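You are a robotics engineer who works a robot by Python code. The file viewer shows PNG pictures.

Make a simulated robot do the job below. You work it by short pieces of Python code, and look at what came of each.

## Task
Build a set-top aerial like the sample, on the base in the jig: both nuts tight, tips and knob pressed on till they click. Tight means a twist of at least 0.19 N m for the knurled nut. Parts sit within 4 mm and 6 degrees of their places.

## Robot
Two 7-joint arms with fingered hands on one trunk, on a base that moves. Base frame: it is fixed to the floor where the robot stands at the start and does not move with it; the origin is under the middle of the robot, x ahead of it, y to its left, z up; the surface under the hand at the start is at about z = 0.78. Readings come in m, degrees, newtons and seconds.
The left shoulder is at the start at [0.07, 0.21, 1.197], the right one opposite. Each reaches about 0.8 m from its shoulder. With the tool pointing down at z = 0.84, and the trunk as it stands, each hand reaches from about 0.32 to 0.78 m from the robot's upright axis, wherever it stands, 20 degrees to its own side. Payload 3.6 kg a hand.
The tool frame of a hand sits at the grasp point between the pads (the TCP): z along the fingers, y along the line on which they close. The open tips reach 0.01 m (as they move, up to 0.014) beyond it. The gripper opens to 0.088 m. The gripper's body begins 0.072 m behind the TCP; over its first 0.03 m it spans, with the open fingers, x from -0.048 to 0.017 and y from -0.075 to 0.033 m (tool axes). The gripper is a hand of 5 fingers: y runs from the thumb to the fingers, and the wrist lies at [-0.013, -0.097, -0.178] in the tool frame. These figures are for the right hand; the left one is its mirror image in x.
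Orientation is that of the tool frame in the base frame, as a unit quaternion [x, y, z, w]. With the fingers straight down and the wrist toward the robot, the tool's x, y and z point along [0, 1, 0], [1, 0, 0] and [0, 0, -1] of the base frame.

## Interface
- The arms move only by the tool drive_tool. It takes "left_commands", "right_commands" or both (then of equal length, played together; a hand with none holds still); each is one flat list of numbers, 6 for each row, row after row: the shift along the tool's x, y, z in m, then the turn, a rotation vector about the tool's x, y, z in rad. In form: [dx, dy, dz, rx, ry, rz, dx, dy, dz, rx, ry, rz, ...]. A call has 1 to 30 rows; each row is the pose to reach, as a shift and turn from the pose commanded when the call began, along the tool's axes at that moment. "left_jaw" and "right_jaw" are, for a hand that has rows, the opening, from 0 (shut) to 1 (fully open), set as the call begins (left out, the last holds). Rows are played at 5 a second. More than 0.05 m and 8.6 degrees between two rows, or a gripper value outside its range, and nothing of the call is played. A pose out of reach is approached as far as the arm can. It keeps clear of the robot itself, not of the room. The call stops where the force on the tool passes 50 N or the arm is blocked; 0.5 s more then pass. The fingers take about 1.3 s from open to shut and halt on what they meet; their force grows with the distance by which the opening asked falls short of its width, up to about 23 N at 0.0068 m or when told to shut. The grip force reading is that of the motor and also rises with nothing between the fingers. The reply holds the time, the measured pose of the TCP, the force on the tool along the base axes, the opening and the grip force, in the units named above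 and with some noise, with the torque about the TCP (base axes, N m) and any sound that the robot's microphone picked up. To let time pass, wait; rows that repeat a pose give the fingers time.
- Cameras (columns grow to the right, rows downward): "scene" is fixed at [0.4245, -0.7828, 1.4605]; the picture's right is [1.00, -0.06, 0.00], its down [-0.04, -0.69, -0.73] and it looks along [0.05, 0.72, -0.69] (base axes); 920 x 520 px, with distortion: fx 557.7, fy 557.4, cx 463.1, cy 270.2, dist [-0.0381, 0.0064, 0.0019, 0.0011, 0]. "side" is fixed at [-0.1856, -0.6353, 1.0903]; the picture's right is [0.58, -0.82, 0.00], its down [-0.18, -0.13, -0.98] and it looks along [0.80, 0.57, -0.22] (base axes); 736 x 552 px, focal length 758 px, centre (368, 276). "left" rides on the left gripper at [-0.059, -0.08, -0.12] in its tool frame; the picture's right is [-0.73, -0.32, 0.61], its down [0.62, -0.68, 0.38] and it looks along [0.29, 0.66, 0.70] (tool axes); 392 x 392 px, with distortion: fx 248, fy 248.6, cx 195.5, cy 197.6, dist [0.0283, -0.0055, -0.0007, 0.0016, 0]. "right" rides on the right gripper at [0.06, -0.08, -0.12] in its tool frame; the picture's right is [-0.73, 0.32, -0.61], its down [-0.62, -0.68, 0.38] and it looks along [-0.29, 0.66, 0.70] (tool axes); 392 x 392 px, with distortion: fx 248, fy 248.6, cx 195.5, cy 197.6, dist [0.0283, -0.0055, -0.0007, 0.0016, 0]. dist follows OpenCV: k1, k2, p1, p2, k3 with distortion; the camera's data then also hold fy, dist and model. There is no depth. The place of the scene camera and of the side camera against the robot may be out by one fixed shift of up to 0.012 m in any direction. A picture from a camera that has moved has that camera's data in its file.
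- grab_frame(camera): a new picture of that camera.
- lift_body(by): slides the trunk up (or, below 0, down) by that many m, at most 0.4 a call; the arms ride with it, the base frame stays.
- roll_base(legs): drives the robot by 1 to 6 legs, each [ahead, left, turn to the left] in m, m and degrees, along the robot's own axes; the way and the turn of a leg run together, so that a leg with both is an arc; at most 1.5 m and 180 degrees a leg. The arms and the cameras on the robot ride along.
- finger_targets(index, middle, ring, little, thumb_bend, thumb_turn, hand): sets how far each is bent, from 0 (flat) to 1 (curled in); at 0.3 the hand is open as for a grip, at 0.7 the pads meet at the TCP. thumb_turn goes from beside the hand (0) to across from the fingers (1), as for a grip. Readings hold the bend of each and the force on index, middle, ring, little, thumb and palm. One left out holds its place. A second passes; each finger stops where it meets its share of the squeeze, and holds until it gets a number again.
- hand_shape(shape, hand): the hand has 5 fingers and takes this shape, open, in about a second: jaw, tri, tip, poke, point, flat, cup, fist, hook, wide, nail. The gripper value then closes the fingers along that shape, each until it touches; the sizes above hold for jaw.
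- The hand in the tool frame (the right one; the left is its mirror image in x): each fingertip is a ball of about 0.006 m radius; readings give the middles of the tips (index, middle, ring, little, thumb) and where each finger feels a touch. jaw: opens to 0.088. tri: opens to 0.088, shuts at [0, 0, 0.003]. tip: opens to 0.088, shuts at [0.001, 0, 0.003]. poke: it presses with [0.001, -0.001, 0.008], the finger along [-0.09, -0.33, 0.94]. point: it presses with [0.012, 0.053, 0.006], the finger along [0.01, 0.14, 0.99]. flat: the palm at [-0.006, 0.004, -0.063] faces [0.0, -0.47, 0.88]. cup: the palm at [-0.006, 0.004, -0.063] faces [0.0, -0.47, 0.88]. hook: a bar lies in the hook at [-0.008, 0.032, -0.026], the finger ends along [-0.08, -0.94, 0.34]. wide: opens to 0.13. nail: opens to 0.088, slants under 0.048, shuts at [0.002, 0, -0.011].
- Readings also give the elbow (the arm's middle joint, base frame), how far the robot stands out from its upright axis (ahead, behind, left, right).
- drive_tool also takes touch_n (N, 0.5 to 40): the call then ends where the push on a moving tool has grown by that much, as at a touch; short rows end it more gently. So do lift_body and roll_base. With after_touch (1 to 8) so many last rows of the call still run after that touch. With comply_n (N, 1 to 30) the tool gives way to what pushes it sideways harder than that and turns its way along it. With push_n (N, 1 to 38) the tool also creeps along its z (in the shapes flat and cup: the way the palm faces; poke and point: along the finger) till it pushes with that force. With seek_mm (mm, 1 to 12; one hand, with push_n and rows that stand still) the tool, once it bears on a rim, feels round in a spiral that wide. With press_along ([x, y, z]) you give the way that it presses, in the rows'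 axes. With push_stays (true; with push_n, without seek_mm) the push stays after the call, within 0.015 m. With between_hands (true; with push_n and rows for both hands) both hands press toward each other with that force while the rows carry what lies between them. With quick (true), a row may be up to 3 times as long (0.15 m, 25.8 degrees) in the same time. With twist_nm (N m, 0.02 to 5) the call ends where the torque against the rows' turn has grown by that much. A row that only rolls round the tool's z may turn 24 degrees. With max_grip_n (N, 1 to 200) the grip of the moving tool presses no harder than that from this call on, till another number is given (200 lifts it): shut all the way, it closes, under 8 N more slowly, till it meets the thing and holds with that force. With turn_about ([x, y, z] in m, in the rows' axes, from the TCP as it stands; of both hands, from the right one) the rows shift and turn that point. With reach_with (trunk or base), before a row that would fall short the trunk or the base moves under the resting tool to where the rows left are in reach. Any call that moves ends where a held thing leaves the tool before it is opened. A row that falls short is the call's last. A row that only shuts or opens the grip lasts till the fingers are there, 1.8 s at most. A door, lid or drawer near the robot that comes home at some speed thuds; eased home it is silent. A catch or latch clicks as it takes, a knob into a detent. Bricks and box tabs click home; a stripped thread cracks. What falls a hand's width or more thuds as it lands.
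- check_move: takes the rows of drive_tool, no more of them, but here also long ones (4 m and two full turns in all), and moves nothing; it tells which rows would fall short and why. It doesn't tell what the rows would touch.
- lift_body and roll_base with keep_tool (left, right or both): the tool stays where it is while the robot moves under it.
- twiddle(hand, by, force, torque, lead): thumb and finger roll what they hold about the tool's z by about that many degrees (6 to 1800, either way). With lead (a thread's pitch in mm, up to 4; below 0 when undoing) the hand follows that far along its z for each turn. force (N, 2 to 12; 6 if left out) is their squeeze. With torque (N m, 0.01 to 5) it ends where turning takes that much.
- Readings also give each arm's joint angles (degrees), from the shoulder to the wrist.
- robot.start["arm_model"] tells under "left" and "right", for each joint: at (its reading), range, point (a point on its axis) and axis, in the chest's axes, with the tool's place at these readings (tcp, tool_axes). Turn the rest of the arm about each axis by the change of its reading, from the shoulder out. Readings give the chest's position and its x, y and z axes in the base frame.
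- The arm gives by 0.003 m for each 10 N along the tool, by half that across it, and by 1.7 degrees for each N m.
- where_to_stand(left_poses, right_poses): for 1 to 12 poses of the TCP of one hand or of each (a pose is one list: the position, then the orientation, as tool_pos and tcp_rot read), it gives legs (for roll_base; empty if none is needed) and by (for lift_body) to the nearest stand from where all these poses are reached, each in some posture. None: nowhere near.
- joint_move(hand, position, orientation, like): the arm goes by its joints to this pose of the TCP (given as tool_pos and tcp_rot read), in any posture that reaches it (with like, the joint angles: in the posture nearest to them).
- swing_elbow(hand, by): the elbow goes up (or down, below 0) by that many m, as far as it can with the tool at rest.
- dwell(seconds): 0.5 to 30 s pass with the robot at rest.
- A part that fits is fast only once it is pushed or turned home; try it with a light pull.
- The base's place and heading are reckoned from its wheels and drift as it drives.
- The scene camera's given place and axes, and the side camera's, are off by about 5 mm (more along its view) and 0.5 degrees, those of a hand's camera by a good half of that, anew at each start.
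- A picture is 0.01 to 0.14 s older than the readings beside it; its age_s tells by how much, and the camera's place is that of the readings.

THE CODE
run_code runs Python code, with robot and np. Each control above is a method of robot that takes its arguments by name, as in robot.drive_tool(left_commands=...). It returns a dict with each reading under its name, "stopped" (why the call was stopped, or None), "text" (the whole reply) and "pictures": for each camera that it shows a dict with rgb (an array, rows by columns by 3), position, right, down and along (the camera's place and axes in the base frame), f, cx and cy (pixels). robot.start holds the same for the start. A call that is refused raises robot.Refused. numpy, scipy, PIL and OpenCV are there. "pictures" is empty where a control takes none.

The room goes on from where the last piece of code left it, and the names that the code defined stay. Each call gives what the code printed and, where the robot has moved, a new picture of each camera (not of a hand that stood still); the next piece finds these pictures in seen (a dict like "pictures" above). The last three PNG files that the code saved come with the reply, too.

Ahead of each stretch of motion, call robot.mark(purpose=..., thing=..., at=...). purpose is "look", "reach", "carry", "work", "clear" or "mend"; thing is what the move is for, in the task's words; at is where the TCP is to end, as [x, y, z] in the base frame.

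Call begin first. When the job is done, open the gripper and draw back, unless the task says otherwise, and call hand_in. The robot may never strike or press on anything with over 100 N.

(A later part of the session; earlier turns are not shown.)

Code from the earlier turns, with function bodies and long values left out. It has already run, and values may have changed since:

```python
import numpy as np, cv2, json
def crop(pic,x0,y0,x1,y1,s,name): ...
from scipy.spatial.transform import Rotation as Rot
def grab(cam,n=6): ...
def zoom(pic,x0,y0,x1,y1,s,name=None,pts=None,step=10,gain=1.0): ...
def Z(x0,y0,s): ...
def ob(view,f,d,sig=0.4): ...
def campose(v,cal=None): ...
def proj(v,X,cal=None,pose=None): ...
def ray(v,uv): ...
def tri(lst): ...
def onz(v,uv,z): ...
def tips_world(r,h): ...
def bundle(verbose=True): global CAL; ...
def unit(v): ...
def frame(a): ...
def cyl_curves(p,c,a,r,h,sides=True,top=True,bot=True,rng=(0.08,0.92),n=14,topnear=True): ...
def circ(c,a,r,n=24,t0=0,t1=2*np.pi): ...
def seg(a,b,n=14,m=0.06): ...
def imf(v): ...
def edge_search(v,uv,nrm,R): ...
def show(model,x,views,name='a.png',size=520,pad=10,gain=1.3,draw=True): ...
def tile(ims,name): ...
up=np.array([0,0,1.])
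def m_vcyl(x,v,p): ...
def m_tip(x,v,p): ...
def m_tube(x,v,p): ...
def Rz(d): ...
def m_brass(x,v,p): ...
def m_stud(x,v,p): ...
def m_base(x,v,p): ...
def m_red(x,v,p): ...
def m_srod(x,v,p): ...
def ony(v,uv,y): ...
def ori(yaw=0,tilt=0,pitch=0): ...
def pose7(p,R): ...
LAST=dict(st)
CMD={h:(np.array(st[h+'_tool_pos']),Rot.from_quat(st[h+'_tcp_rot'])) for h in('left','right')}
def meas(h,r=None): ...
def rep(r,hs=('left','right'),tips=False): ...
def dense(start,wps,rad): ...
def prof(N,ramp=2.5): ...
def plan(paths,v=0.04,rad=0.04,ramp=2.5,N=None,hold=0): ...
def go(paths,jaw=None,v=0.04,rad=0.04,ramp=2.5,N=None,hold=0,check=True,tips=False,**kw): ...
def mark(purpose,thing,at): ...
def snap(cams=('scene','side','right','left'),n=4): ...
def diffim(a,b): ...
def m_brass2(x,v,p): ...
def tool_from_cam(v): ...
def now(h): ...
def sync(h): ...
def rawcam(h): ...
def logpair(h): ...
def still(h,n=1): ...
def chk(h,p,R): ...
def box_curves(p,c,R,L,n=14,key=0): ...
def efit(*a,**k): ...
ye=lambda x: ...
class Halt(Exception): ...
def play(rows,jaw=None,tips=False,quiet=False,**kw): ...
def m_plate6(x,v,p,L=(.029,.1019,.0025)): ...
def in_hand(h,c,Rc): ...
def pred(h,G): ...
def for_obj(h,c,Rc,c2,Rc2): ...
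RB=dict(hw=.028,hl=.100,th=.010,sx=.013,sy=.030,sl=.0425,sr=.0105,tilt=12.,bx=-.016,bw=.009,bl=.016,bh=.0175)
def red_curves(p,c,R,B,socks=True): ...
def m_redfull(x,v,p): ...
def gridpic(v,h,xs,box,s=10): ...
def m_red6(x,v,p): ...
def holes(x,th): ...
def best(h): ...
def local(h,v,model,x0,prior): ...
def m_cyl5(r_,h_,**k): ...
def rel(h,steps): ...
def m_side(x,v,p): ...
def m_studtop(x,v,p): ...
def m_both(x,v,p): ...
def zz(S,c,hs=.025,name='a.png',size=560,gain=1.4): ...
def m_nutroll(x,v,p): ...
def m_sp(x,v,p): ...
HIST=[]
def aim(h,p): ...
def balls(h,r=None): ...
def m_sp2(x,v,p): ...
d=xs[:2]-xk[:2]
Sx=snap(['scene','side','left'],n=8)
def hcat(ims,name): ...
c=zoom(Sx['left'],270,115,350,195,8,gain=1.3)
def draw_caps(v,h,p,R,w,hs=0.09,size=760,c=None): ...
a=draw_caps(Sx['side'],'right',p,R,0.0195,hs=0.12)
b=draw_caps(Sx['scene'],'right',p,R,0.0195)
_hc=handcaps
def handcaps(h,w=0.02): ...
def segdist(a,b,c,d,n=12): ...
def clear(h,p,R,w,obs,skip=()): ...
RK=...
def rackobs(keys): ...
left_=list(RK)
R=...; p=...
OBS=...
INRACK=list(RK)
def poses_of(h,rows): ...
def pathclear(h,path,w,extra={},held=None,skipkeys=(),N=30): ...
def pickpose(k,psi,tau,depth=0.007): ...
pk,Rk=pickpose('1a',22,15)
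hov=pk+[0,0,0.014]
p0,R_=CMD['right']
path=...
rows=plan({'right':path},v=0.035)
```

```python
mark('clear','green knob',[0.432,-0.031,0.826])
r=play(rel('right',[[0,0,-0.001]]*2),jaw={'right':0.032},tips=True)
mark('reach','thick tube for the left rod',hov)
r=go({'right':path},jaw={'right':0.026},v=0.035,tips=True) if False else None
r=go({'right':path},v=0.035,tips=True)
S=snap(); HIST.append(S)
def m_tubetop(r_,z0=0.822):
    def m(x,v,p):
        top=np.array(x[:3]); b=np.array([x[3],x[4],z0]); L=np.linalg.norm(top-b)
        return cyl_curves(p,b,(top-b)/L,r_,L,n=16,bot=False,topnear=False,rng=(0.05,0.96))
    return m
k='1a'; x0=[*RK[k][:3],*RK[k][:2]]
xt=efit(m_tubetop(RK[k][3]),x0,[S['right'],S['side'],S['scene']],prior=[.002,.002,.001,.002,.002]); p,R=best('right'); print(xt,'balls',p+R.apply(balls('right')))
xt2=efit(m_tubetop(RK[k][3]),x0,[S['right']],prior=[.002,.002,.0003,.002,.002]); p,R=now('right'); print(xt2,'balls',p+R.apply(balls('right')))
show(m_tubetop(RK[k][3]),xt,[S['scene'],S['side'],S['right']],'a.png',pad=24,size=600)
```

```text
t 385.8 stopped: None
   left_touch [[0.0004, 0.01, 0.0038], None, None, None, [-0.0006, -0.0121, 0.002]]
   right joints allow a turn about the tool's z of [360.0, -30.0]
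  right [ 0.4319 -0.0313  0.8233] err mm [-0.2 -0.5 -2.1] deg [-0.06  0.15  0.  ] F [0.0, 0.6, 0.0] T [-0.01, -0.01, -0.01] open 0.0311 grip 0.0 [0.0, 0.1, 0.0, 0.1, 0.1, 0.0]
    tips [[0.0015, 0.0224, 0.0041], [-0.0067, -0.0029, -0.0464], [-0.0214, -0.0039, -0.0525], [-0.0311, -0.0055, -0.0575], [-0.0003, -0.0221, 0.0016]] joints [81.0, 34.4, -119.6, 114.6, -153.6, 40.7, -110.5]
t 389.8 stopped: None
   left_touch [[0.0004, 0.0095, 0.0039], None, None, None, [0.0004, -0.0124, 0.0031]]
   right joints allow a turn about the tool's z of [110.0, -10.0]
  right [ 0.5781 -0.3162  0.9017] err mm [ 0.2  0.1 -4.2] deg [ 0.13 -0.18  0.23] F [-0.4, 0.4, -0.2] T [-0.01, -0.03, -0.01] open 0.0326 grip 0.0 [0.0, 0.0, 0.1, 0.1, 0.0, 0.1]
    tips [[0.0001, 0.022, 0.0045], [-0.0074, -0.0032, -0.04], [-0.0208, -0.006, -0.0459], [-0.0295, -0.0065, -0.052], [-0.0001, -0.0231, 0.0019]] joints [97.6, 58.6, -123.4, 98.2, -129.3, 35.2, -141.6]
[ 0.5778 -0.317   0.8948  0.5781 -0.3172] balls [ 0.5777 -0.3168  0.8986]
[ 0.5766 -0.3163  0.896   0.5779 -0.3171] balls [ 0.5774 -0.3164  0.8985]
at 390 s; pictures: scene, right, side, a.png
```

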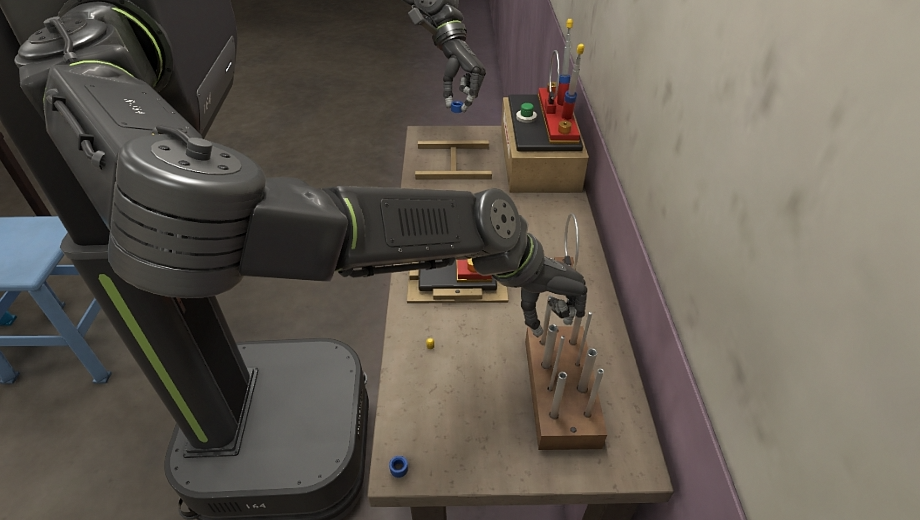

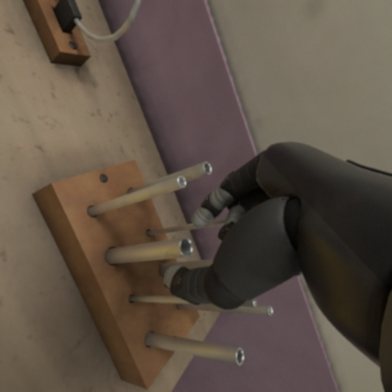

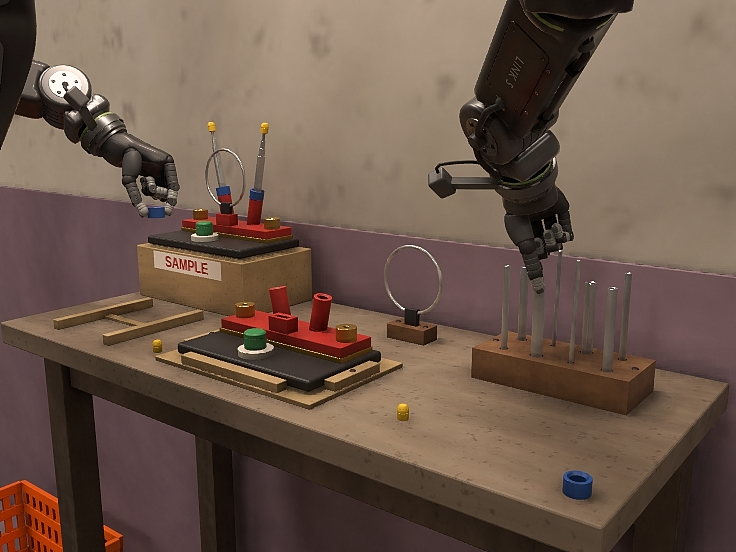

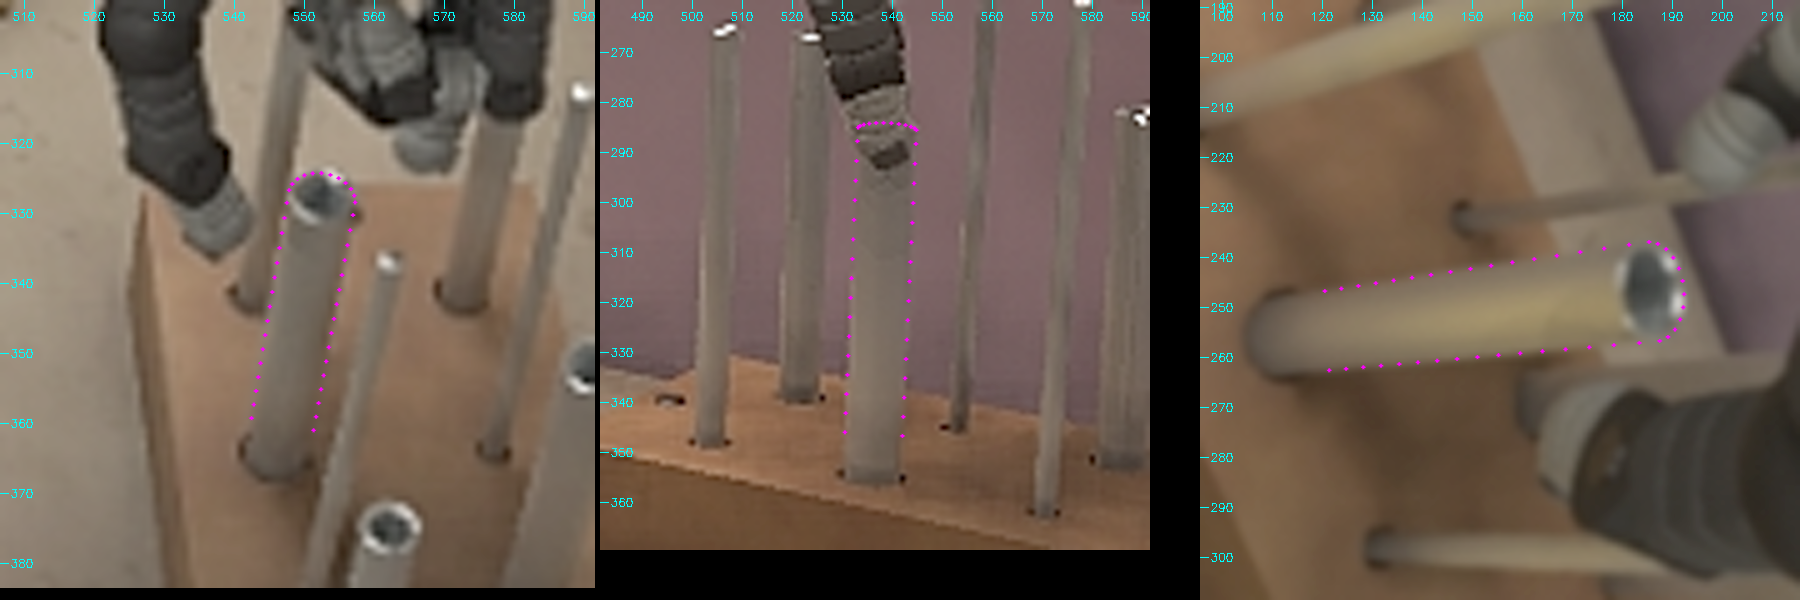

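```python
mark('reach','thick tube for the left rod',[0.578,-0.3165,0.891])
r=play(rel('right',[[0,0,-0.003],[0,0,-0.008],[0,0,-0.0105]]),jaw={'right':0.022},tips=True)
S=snap(); HIST.append(S)
p,R=best('right'); print('balls',p+R.apply(balls('right')))
xt2=efit(m_tubetop(RK[k][3]),x0,[S['right']],prior=[.002,.002,.0003,.002,.002]); p,R=now('right'); print(xt2,'balls',p+R.apply(balls('right')))
show(m_tubetop(RK[k][3]),xt2,[S['scene'],S['side'],S['right']],'a.png',pad=24,size=600)
# sockets
def m_sock(x,v,p):
    top=np.array(x[:3]); a=unit([x[3]*10,x[4]*10,1]); return cyl_curves(p,top-a*0.038,a,0.0107,0.038,n=10,bot=False,rng=(0.05,0.92))
SOCK={}
for nm,s in(('L',1),('R',-1)):
    Rj=Rz(-3.0) if not hasattr(Rz(-3.0),'apply') else Rz(-3.0).as_matrix()
    a=Rj@np.array([0,s*np.sin(np.radians(12)),np.cos(np.radians(12))]); top=np.array([0.4962,-0.035,0.820])+Rj@np.array([RB['sx'],s*RB['sy'],0])+a*RB['sl']
    x0s=[*top,a[0]/a[2]/10,a[1]/a[2]/10]
    xs=efit(m_sock,x0s,[S['side'],S['left'],Sx['scene']],prior=[.002,.002,.002,.002,.002]); print(nm,np.array(x0s),xs,np.degrees(np.arctan(xs[3:]*10))); SOCK[nm]=xs
    show(m_sock,xs,[Sx['scene'],S['side'],S['left']],'b.png' if nm=='L' else 'c.png',pad=8,size=500)
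```

```text
t 391.0 stopped: None
   left_touch [[-0.0004, 0.0101, 0.0034], None, None, None, [-0.0007, -0.0118, 0.0036]]
   right joints allow a turn about the tool's z of [110.0, -10.0]
  right [ 0.5784 -0.3149  0.8923] err mm [ 0.5  1.4 -3.1] deg [ 0.13 -0.18  0.23] F [1.1, -0.2, -0.9] T [0.03, -0.01, 0.01] open 0.0207 grip 0.1 [0.0, 0.0, 0.0, 0.1, 0.1, 0.0]
    tips [[0.0001, 0.0172, 0.0039], [-0.0074, -0.0032, -0.04], [-0.0208, -0.006, -0.0459], [-0.0295, -0.0065, -0.052], [0.0002, -0.0183, 0.0024]] joints [98.9, 57.6, -126.3, 98.0, -130.5, 33.8, -139.1]
balls [ 0.578  -0.3157  0.8894]
[ 0.5781 -0.3173  0.896   0.5779 -0.3172] balls [ 0.5779 -0.3157  0.8896]
L [0.5116 0.0026 0.8613 0.0011 0.0212] [ 0.5101  0.0029  0.8608 -0.      0.0245] [-0.0044 13.7743]
R [ 0.5075 -0.074   0.8613 -0.0011 -0.0212] [ 0.507  -0.0731  0.8616 -0.0009 -0.0203] [ -0.5255 -11.4955]
at 391 s; pictures: scene, right, side, a.png, b.png, c.png
```

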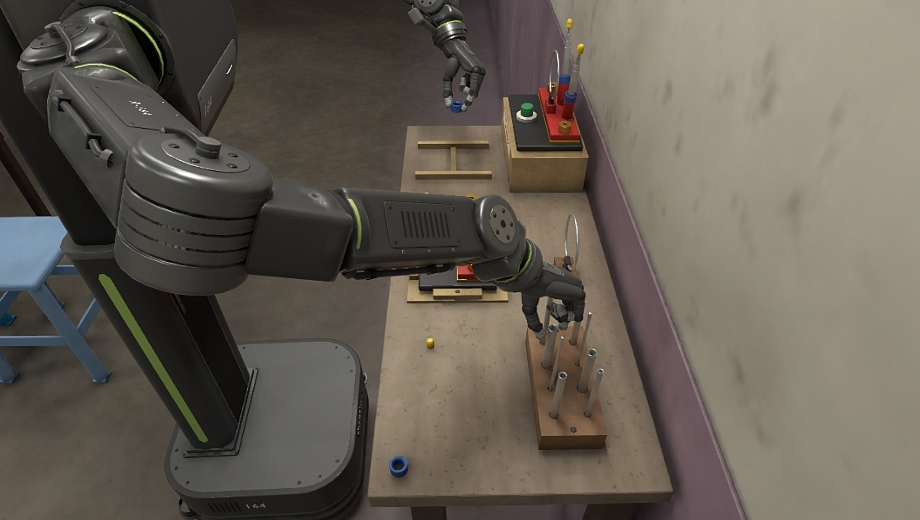

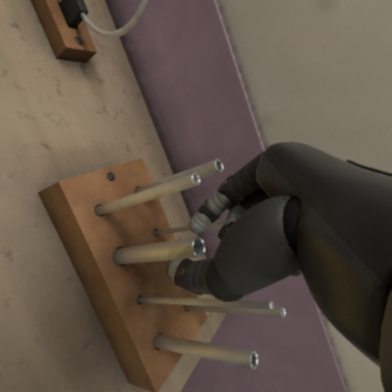

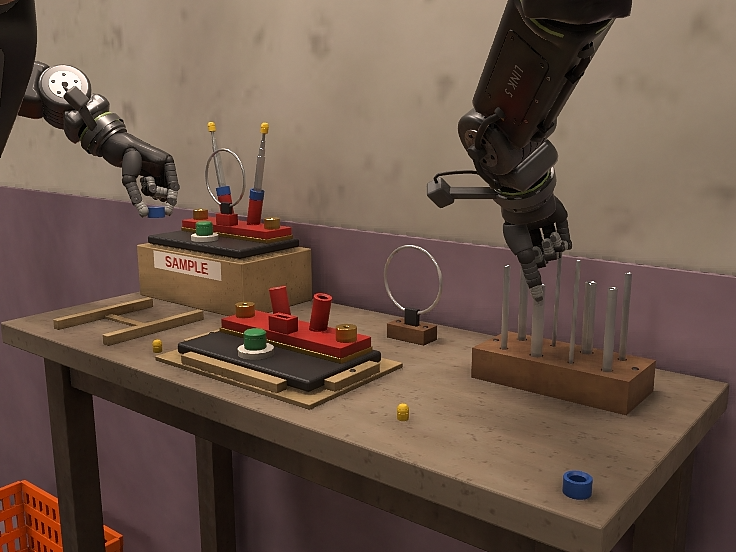

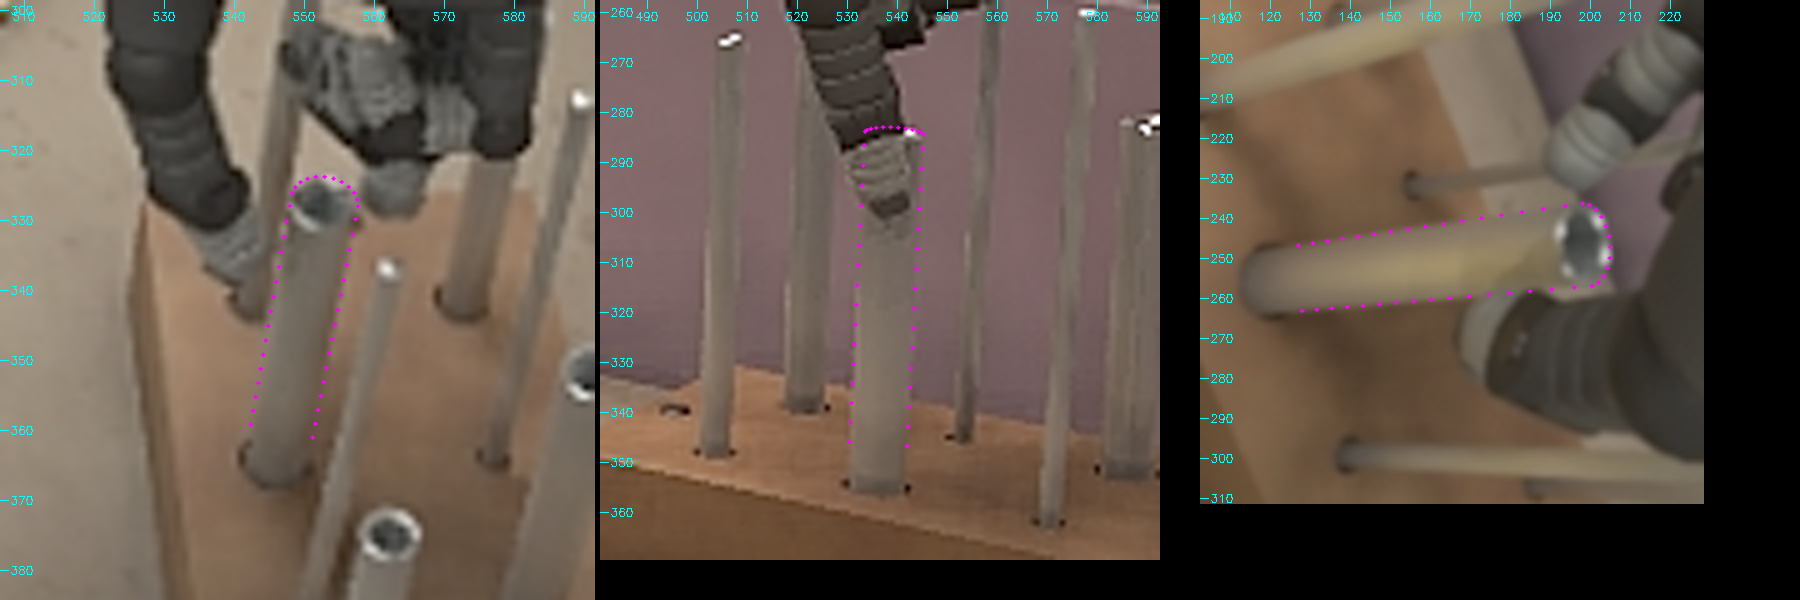

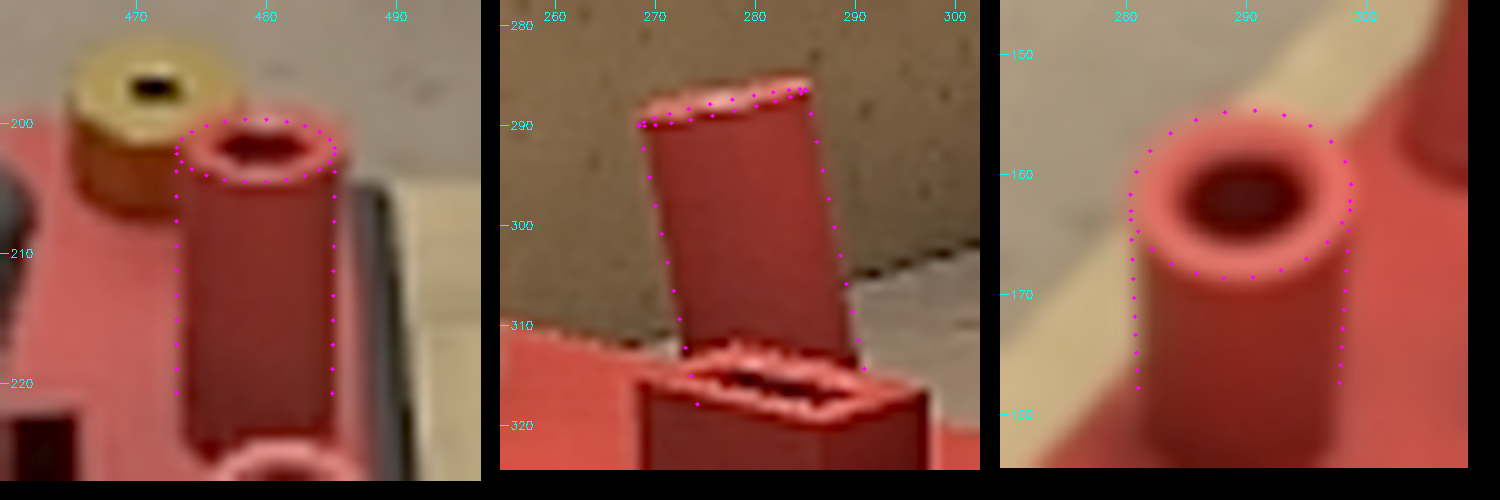

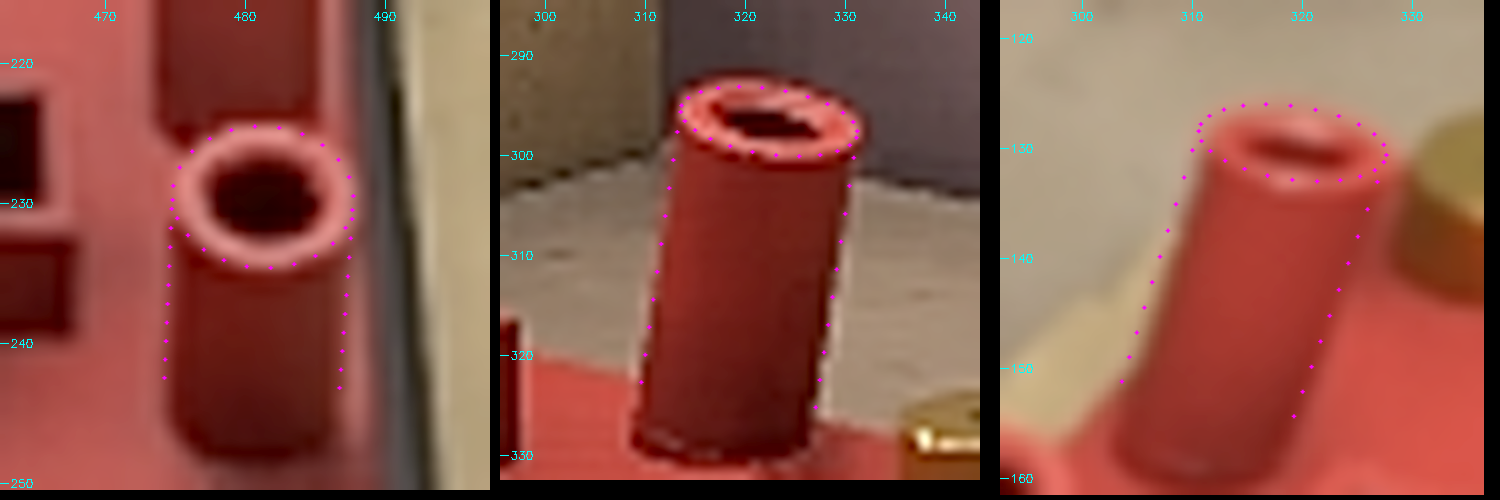

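```python
r=play(rel('right',[[0.0001,-0.0009,-0.0005]]*5),jaw={'right':0.0},max_grip_n=15,tips=True)
p,R=best('right'); print('balls',p+R.apply(balls('right')))
mark('carry','thick tube for the left rod',[0.578,-0.316,0.95])
r=play(rel('right',[[0,0,d] for d in (0.003,0.010,0.020,0.032,0.044,0.054)]),tips=True)
S=snap(); HIST.append(S)
p,R=best('right'); b=p+R.apply(balls('right')); print('balls',b)
a=zoom(S['side'],500,200,590,380,5,gain=1.3); c=zoom(S['right'],60,200,220,300,6,gain=1.3); d=zoom(S['scene'],520,280,600,380,7,gain=1.3)
hcat([a,d],'a.png'); hcat([c],'b.png')
```

```text
t 392.6 stopped: None
   left_mean force [0.14, -0.1, 0.0]
   left_touch [[0.0, 0.0102, 0.0043], None, None, None, [0.0, -0.0124, 0.0032]]
   right_mean force [0.39, 2.0, 0.38]
   right joints allow a turn about the tool's z of [110.0, -10.0]
  right [ 0.5774 -0.3142  0.8921] err mm [-0.6  3.  -2.8] deg [ 0.12 -0.16  0.39] F [-0.7, 3.1, 0.5] T [0.01, 0.04, 0.04] open 0.0039 grip 0.1 [0.0, 0.1, 0.0, 0.0, 0.0, 0.0]
    tips [[0.002, 0.0016, 0.0017], [-0.007, -0.0033, -0.0442], [-0.021, -0.006, -0.0505], [-0.0298, -0.0067, -0.0547], [0.0026, -0.0026, -0.0004]] joints [98.9, 57.6, -126.3, 97.9, -130.4, 33.6, -139.3]
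balls [ 0.5767 -0.313   0.8907]
t 394.0 stopped: stopped in row 5 (right hand): the held thing left the tool; the commanded pose is now the measured one
   left_touch [[0.0, 0.01, 0.0038], None, None, None, [0.0, -0.0116, 0.0029]]
   right joints allow a turn about the tool's z of [100.0, -10.0]
   stopped in row 5 (right hand) the held thing left the tool; the commanded pose is now the measured one
  right [ 0.5784 -0.3163  0.9102] err mm [  0.4   0.9 -38.7] deg [ 0.19 -0.08  0.22] F [-0.1, 0.8, 0.9] T [0.0, -0.01, 0.0] open 0.0 grip 15.1 [0.0, 0.0, 0.0, 0.0, 0.0, 0.1]
    tips [[0.0021, 0.0029, 0.0035], [-0.0071, -0.0034, -0.0398], [-0.0207, -0.0064, -0.0472], [-0.0298, -0.0077, -0.0521], [-0.0003, -0.0026, 0.0032]] joints [101.6, 58.6, -126.1, 99.1, -126.7, 35.3, -142.6]
Traceback (most recent call last):
  File "code125", line 5, in <module>
    r=play(rel('right',[[0,0,d] for d in (0.003,0.010,0.020,0.032,0.044,0.054)]),tips=True)
  File "code39", line 6, in play
    if r['stopped'] and not any(k in kw for k in('touch_n','twist_nm','seek_mm')): raise Halt(r['stopped'])
                                                                                   ^^^^^^^^^^^^^^^^^^^^^^^^
Halt: stopped in row 5 (right hand): the held thing left the tool; the commanded pose is now the measured one
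at 394 s; pictures: scene, right, side
```

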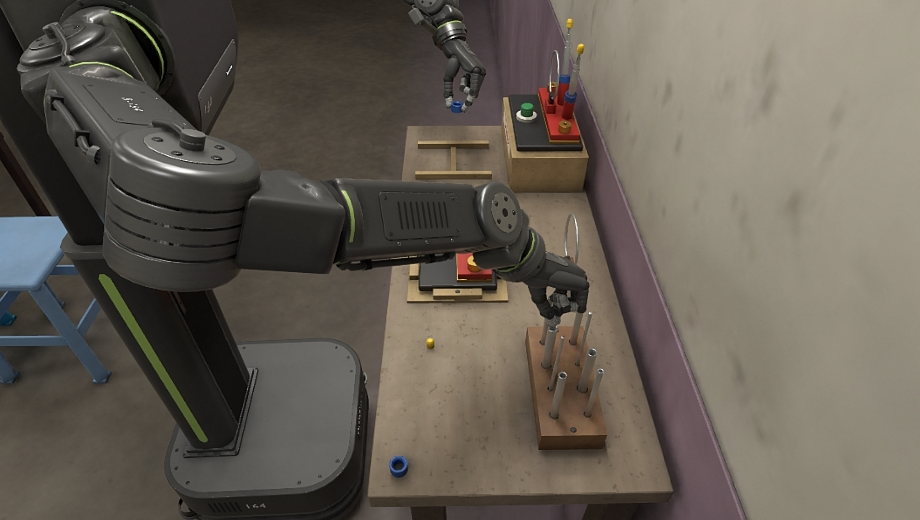

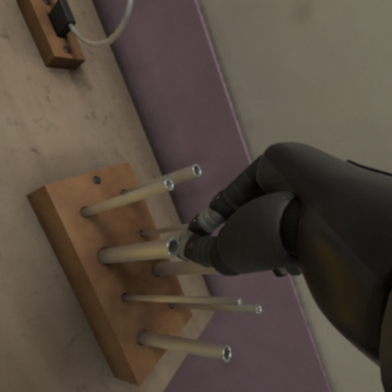

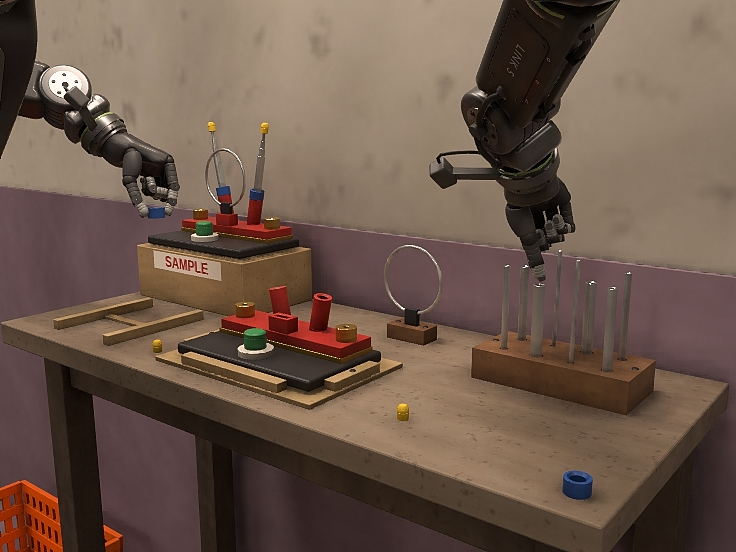

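```python
S=snap(); HIST.append(S)
p,R=best('right'); print('balls',p+R.apply(balls('right')))
xt=efit(m_tubetop(RK[k][3]),x0,[S['right'],S['side'],S['scene']],prior=[.003,.003,.001,.002,.002]); print(xt)
xt1=efit(m_tubetop(RK[k][3]),x0,[S['side'],S['scene']],prior=[.003,.003,.001,.002,.002]); print(xt1)
xt0=efit(m_tubetop(RK[k][3]),x0,[Sx['side'],Sx['scene']],prior=[.003,.003,.001,.002,.002]); print('before',xt0)
show(m_tubetop(RK[k][3]),xt,[S['scene'],S['side'],S['right']],'a.png',pad=24,size=600)
a=zoom(S['right'],140,190,260,290,9,gain=1.5); hcat([a],'b.png')
```

```text
balls [ 0.5793 -0.3161  0.9075]
[ 0.5775 -0.3152  0.8948  0.5791 -0.3164]
[ 0.5772 -0.3167  0.8944  0.5777 -0.3169]
before [ 0.577  -0.3181  0.8945  0.5784 -0.3168]
at 394 s; pictures: a.png, b.png
```

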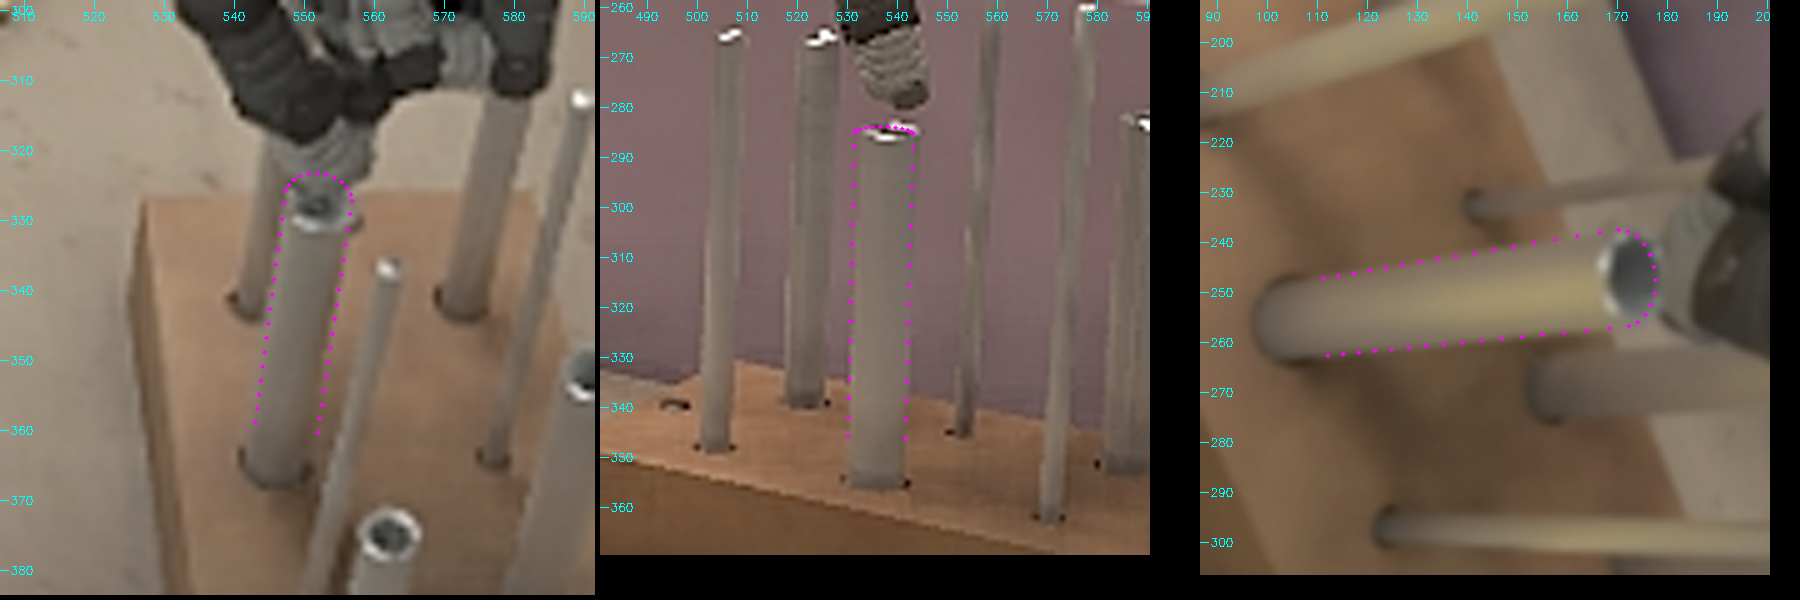

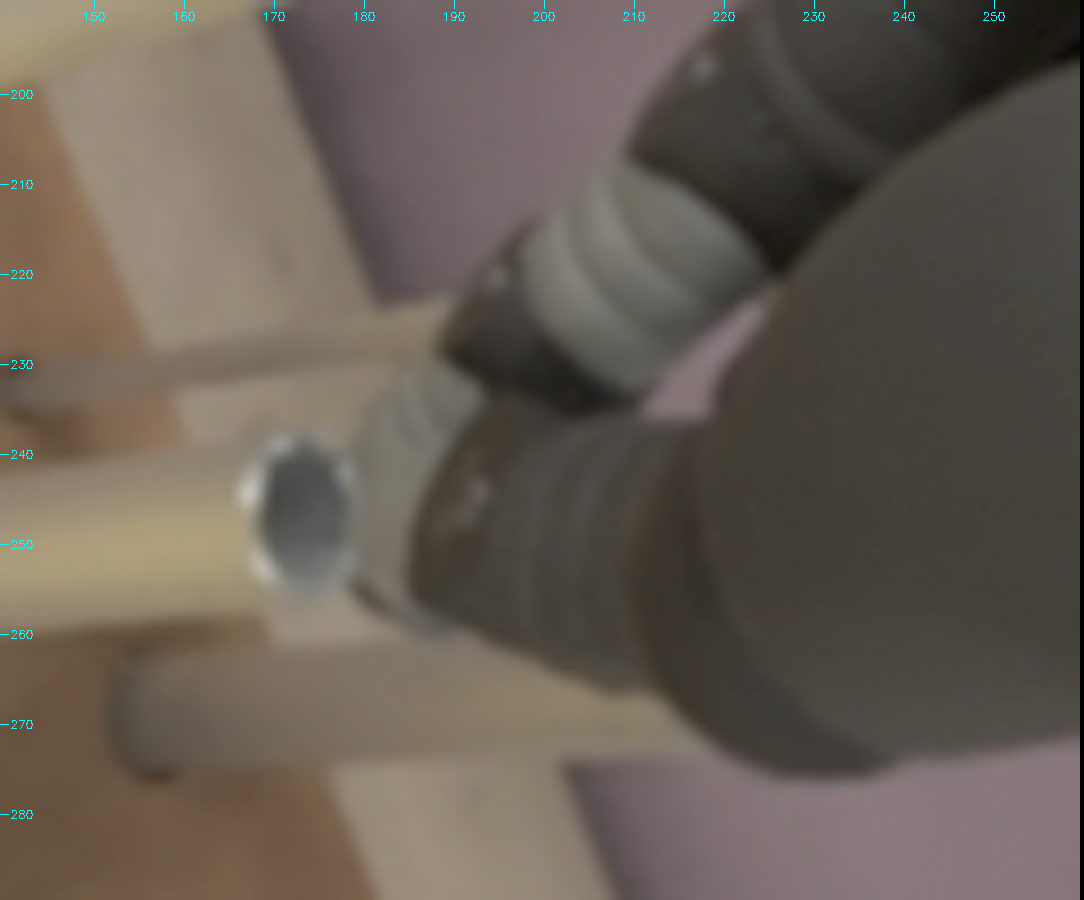

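```python
found=[]
def scan(o,name,depth=0):
    if isinstance(o,dict):
        if 'right_shape' in o:
            for h in('left','right'):
                if o.get(h+'_shape')=='tri': found.append((name,h,o[h+'_opening'],o[h+'_fingertips']))
        elif depth<2:
            for k_,v_ in list(o.items())[:200]: scan(v_,name+'.'+str(k_),depth+1)
    elif isinstance(o,(list,tuple)) and depth<2:
        for i,v_ in enumerate(o[:300]): scan(v_,name+'[%d]'%i,depth+1)
for n_,o in list(globals().items()):
    if n_!='found': scan(o,n_)
for f in found[:12]: print(f)
print([k_ for k_ in robot.start.keys()])
```

```text
['stopped', 'text', 'time_s', 'left_tool_pos', 'left_tcp_rot', 'left_wrist_force', 'left_wrist_torque', 'left_opening', 'left_finger_force', 'left_shape', 'left_bend', 'left_finger forces', 'left_fingertips', 'left_joint angles', 'left_elbow', 'right_tool_pos', 'right_tcp_rot', 'right_wrist_force', 'right_wrist_torque', 'right_opening', 'right_finger_force', 'right_shape', 'right_bend', 'right_finger forces', 'right_fingertips', 'right_joint angles', 'right_elbow', 'trunk travel left (down, up)', 'robot x, y, heading', 'stands out', 'chest position', 'chest axes', 'pictures', 'arm_model']
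at 394 s; pictures: none, as the robot has not moved
```

```python
tgt=np.array([0.5775,-0.3168,0.945])
mark('mend','thick tube for the left rod',tgt)
r=go({'right':[(tgt,ori(32,0))]},jaw={'right':0.04},N=4,tips=True)
r=robot.hand_shape(shape='tri',hand='right'); rep(r,['right'],True)
mark('reach','thick tube for the left rod',[0.5775,-0.3168,0.905])
r=play(rel('right',[[0,0,0],[0,0,-0.001],[0,0,-0.004],[0,0,-0.012],[0,0,-0.024],[0,0,-0.034],[0,0,-0.039]]),jaw={'right':0.022},max_grip_n=200,tips=True)
S=snap(); HIST.append(S)
p,R=best('right'); T=np.array(LAST['right_fingertips']); print(p,p+R.apply(T))
show(m_tubetop(RK[k][3]),xt1,[S['scene'],S['side'],S['right']],'a.png',pad=30,size=600)
```

```text
right hand would fall short: row 3, 4 (row 3: joint 7 at its end (1 is at the shoulder); short by 0.009 m and 5.0 degrees; another posture of the arm reaches the last pose; with reach_with the robot looks for a place from which the rows are in reach)
right fingertips at the last pose, as now bent (base frame): [[0.578, -0.314, 0.943], [0.579, -0.324, 0.988], [0.583, -0.338, 0.994], [0.587, -0.346, 1.0], [0.575, -0.319, 0.944]]
Traceback (most recent call last):
  File "code128", line 4, in <module>
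    r=go({'right':[(tgt,ori(32,0))]},jaw={'right':0.04},N=4,tips=True)
  File "code14", line 60, in go
    if 'fall short' in c['text']: print(c['text']); raise Exception('falls short')
                                                    ^^^^^^^^^^^^^^^^^^^^^^^^^^^^^^
Exception: falls short
at 394 s; pictures: scene, side
```

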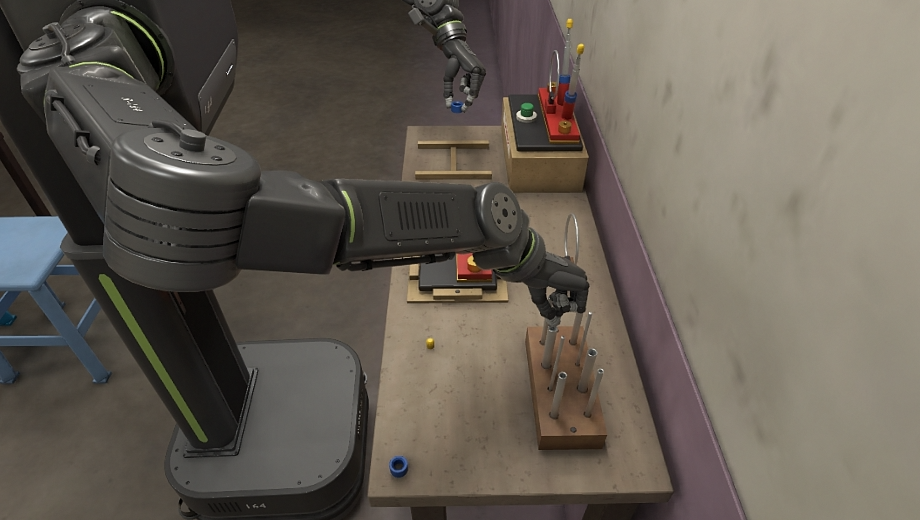

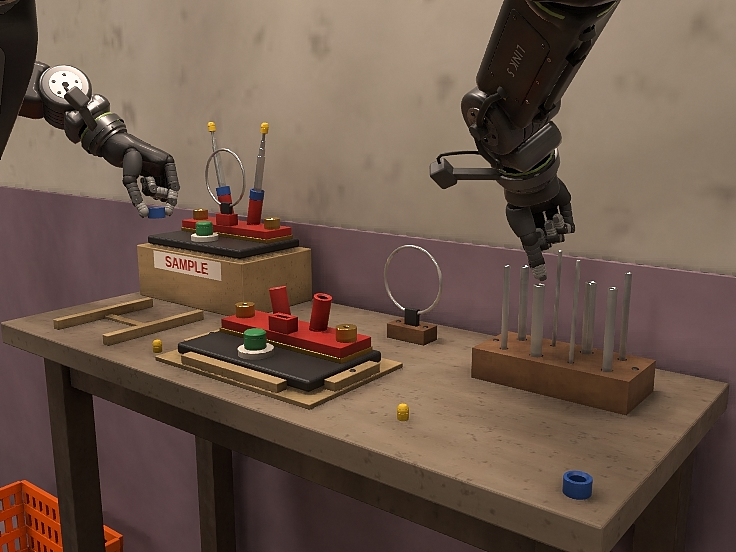

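```python
AM=robot.start['arm_model']['right']
print(AM if len(str(AM))<3000 else str(AM)[:3000])
print(LAST['right_joint angles'],LAST['right_elbow'],LAST['chest position'],LAST['trunk travel left (down, up)'])
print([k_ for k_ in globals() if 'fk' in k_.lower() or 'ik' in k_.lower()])
```

```text
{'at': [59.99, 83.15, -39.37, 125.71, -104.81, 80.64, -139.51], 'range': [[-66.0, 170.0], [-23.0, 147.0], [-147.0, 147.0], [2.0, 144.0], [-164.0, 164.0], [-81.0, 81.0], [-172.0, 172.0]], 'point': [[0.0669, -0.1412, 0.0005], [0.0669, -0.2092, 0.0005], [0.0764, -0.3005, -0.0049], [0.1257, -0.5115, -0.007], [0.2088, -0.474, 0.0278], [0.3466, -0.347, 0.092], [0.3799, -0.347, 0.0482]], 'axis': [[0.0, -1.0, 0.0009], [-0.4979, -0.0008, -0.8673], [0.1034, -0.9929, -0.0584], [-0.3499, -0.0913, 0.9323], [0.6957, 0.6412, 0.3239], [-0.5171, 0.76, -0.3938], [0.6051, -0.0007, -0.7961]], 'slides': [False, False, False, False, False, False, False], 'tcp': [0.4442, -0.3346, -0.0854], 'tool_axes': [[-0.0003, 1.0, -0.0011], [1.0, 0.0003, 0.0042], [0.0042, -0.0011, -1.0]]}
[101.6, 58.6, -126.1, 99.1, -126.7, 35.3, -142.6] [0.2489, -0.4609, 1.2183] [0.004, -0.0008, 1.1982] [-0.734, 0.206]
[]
at 394 s; pictures: none, as the robot has not moved
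```

```python
from scipy.optimize import least_squares
def fk(h,q,chest):
    A=robot.start['arm_model'][h]; d=np.radians(np.array(q)-A['at']); R=Rot.identity(); t=np.zeros(3); pts=[]
    for i in range(7):
        pt=R.apply(A['point'][i])+t; ax=R.apply(A['axis'][i]); pts.append(pt+chest); Ri=Rot.from_rotvec(ax/np.linalg.norm(ax)*d[i])
        R=Ri*R; t=Ri.apply(t-pt)+pt
    return R.apply(A['tcp'])+t+chest, R*Rot.from_matrix(np.array(A['tool_axes']).T), pts
q0=LAST['right_joint angles']; ch=np.array(LAST['chest position'])
p,R,pts=fk('right',q0,ch); print(p,meas('right')[0],np.degrees((R*meas('right')[1].inv()).as_rotvec()),pts[3],LAST['right_elbow'])
def ik(h,p,R,q0,chest,ez=None,wq=0.0):
    rg=np.array(robot.start['arm_model'][h]['range']); mid=rg.mean(1); hw=(rg[:,1]-rg[:,0])/2
    def res(q):
        P,Q,pts=fk(h,q,chest); out=[(P-p)*1000,np.degrees((Q*R.inv()).as_rotvec())*3]
        out.append(((q-mid)/hw)**4*0.5)
        if ez is not None: out.append([(pts[3][2]-ez)*100])
        return np.concatenate(out)
    s=least_squares(res,np.clip(q0,rg[:,0]+.1,rg[:,1]-.1),bounds=(rg[:,0],rg[:,1]),max_nfev=40); P,Q,pts=fk(h,s.x,chest)
    return s.x,np.linalg.norm(P-p),pts[3],np.min(np.minimum(s.x-rg[:,0],rg[:,1]-s.x))
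def RL(psi,s=1): return Rot.from_rotvec(np.radians(12)*s*np.array([-np.cos(np.radians(3)),np.sin(np.radians(3)),0]))*ori(psi)
KP={'1a pick':([.578,-.317,.892],ori(32)),'1a up':([.578,-.317,1.0],ori(20)),'4b pick':([.578,-.358,.924],ori(10)),'4b up':([.578,-.358,1.06],ori(10)),'3b pick':([.618,-.399,.908],ori(10)),'1b pick':([.62,-.359,.892],ori(25)),
    'L top':([.513,.051,1.088],RL(30)),'L low':([.511,.017,.928],RL(30)),'R top':([.505,-.122,1.088],RL(30,-1)),'R low':([.506,-.088,.928],RL(30,-1))}
for dz in (0,0.1,0.18):
    print('trunk',dz)
    for n_,(p,R) in KP.items():
        q,e,el,m=ik('right',np.array(p),R,q0,ch+[0,0,dz]); print('  %-8s'%n_,q.round(0),'err %.1f'%(e*1000),'elbow',el.round(2),'margin %.0f'%m)
```

```text
[ 0.5778 -0.3162  0.9151] [ 0.5784 -0.3163  0.9102] [-0.1297 -0.3153  0.1185] [ 0.2505 -0.4595  1.2188] [0.2489, -0.4609, 1.2183]
trunk 0
  1a pick  [ 106.   55. -139.   91.  -90.   17. -172.] err 5.8 elbow [ 0.26 -0.45  1.23] margin 0
  1a up    [  98.   65. -104.   95.  -95.   46. -168.] err 0.0 elbow [ 0.22 -0.48  1.21] margin 4
  4b pick  [  87.   66. -104.   91. -106.   38. -156.] err 0.0 elbow [ 0.22 -0.48  1.19] margin 16
  4b up    [ 103.   68. -100.   94.  -96.   56. -162.] err 0.0 elbow [ 0.21 -0.48  1.23] margin 10
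  3b pick  [  89.   59. -111.   74.  -90.   32. -172.] err 1.2 elbow [ 0.25 -0.46  1.19] margin 0
  1b pick  [  97.   55. -128.   79.  -90.   22. -172.] err 8.3 elbow [ 0.27 -0.45  1.21] margin 0
  L top    [ 122.   10. -113.   96.  -91.   59. -125.] err 0.0 elbow [ 0.34 -0.23  1.35] margin 22
  L low    [  99.   15. -116.  101. -120.   58. -113.] err 0.0 elbow [ 0.37 -0.26  1.24] margin 23
  R top    [ 106.   58. -100.  118.  -98.   48. -140.] err 0.0 elbow [ 0.25 -0.45  1.25] margin 26
  R low    [  79.   51.  -97.  114. -130.   40. -126.] err 0.0 elbow [ 0.28 -0.43  1.15] margin 30
trunk 0.1
  1a pick  [  91.   47. -140.   79.  -90.    4. -172.] err 5.6 elbow [ 0.29 -0.42  1.28] margin 0
  1a up    [  90.   61. -112.   90. -100.   32. -164.] err 0.0 elbow [ 0.24 -0.47  1.29] margin 8
  4b pick  [  77.   60. -109.   81. -112.   25. -151.] err 0.0 elbow [ 0.24 -0.46  1.25] margin 21
  4b up    [  97.   67. -111.   93. -102.   41. -157.] err 0.0 elbow [ 0.22 -0.48  1.31] margin 15
  3b pick  [  76.   52. -112.   64.  -90.   20. -172.] err 2.9 elbow [ 0.27 -0.44  1.24] margin 0
  1b pick  [  83.   47. -128.   68.  -90.   10. -172.] err 9.5 elbow [ 0.29 -0.42  1.26] margin 0
  L top    [ 108.    9. -115.   97. -108.   58. -116.] err 0.0 elbow [ 0.37 -0.23  1.38] margin 23
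  L low    [  76.   16. -106.   92. -139.   62. -119.] err 0.0 elbow [ 0.36 -0.27  1.22] margin 19
  R top    [  97.   57. -108.  118. -116.   37. -132.] err 0.0 elbow [ 0.26 -0.45  1.31] margin 26
  R low    [  58.   47.  -88.  104. -142.   35. -131.] err 0.0 elbow [ 0.27 -0.41  1.18] margin 22
trunk 0.18
  1a pick  [  77.   35. -144.   55. -148.  -15. -107.] err 0.0 elbow [ 0.32 -0.37  1.3 ] margin 3
  1a up    [  82.   55. -117.   82. -103.   20. -162.] err 0.0 elbow [ 0.26 -0.45  1.34] margin 10
  4b pick  [  71.   50. -117.   68. -112.   12. -147.] err 0.0 elbow [ 0.27 -0.43  1.3 ] margin 25
  4b up    [  82.   64. -105.   88. -109.   33. -154.] err 0.0 elbow [ 0.23 -0.47  1.35] margin 18
  3b pick  [  74.   34. -147.   39. -156.  -15.  -77.] err 0.0 elbow [ 0.32 -0.37  1.28] margin 0
  1b pick  [  71.   39. -126.   54.  -90.    2. -172.] err 14.1 elbow [ 0.3  -0.39  1.28] margin 0
  L top    [  87.   12. -105.   94. -127.   66. -119.] err 0.0 elbow [ 0.38 -0.24  1.35] margin 15
  L low    [  71.   11. -115.   80. -143.   51. -113.] err 0.0 elbow [ 0.36 -0.24  1.27] margin 21
  R top    [  78.   55. -101.  113. -129.   34. -130.] err 0.0 elbow [ 0.26 -0.45  1.33] margin 31
  R low    [  46.   41.  -83.   91. -147.   27. -136.] err 0.0 elbow [ 0.25 -0.39  1.21] margin 17
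at 394 s; pictures: none, as the robot has not moved
```

```python
SHAPE={'left':'tip','right':'tri'}
_hc2=handcaps
def handcaps(h,w=0.02):
    C=_hc2(h,w)
    if SHAPE[h]=='tri':
        s=1 if h=='right' else -1; t=w/2+0.006; f=lambda *a: np.array(a)*[s,1,1]
        C[0]=(f(0.005,t,0.003),f(0.005,t+0.009,-0.009),0.0062); C[1]=(f(0.005,t+0.009,-0.009),f(0.005,0.024+w*.4,-0.029),0.007)
        C[6]=(f(-0.008,t,0.003),f(-0.008,t+0.009,-0.009),0.0062); C[7]=(f(-0.008,t+0.009,-0.009),f(-0.009,0.025+w*.4,-0.028),0.007); C[8]=(f(-0.009,0.025+w*.4,-0.028),f(-0.009,0.021,-0.066),0.0085)
    return C
def seqok(h,poses):
    p0,R0_=CMD[h]; rows=[]
    for p,R in poses: rows+=list(R0_.inv().apply(np.array(p)-p0))+list((R0_.inv()*R).as_rotvec())
    t=robot.check_move(**{h+'_commands':[float(a) for a in rows]})['text'].split('\n')[0]
    return ('every row' in t),t
def scanpick(k,others,psis=(-60,-45,-30,-15,0,10,20,30),taus=(0,5,10)):
    print(k,others,psis)
    for tau in taus:
        row=[]
        for psi in psis:
            p,R=pickpose(k,psi,tau); c=clear('right',p,R,2*RK[k][3]+0.008,rackobs(others))[0] if others else 0.099
            ok=seqok('right',[(p+[0,0,0.05],R),(p,R),(p+[0,0,0.06],R)])[0] if c>0.002 else None
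            row.append('%5.1f%s'%(c*1000,{True:'+',False:'x',None:' '}[ok]))
        print('  tau',tau,' '.join(row))
scanpick('1a',[q for q in RK if q!='1a'])
scanpick('2a',[q for q in RK if q not in('1a','2a')])
scanpick('2b',[q for q in RK if q not in('1a','2b')])
scanpick('1b',['2b','3b','4a'])
scanpick('1b',['2b','3b','4b'])
```

```text
1a ['1b', '2a', '2b', '3a', '3b', '4a', '4b'] (-60, -45, -30, -15, 0, 10, 20, 30)
  tau 0   0.3    0.7   -2.2   -3.8   -1.1   -2.1    0.6    5.2x
  tau 5   3.0+   2.5+   0.2   -2.4   -1.0   -0.8    3.1+   5.9x
  tau 10   4.3+   4.7+   0.9   -3.0   -1.1    1.0    5.7+   7.2+
2a ['1b', '2b', '3a', '3b', '4a', '4b'] (-60, -45, -30, -15, 0, 10, 20, 30)
  tau 0   4.0+   1.8    2.9+   4.6+   5.4+   6.8+   9.7+  13.6x
  tau 5   6.1+   4.6+   6.7+   7.7+   5.3+   6.0+   8.4+  12.0x
  tau 10   7.6+   7.8+  10.7+   8.5+   5.3+   5.2+   7.1+  10.3+
2b ['1b', '2a', '3a', '3b', '4a', '4b'] (-60, -45, -30, -15, 0, 10, 20, 30)
  tau 0   7.1+  14.8+   9.6+   6.8+   7.7+   5.6+   5.8x   8.2x
  tau 5   3.8+  11.4+   8.2+   6.2+   7.4+   6.1+   7.0x   9.8x
  tau 10   0.4    8.0+   6.7+   5.8+   7.1+   6.7+   8.2+  11.2x
1b ['2b', '3b', '4a'] (-60, -45, -30, -15, 0, 10, 20, 30)
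  tau 0   1.0    3.1+   4.9+   9.9+  12.1+  12.9+  14.4x  16.8x
  tau 5  -2.6    5.9+   8.4+  13.5+  16.0+  16.4+  17.5x  16.2x
  tau 10  -6.3    2.4+  10.9+  16.9+  19.6+  20.0+  16.5+  12.1x
1b ['2b', '3b', '4b'] (-60, -45, -30, -15, 0, 10, 20, 30)
  tau 0   2.8+   3.1+   3.4+  -4.7   -9.3   -7.5   -2.9    2.6x
  tau 5   4.9+   6.0+   7.0+  -1.6   -8.6   -9.5   -6.3   -1.1 
  tau 10   6.9+   9.0+  10.6+   1.7   -6.7  -10.3   -9.4   -4.8
at 394 s; pictures: scene, side
```

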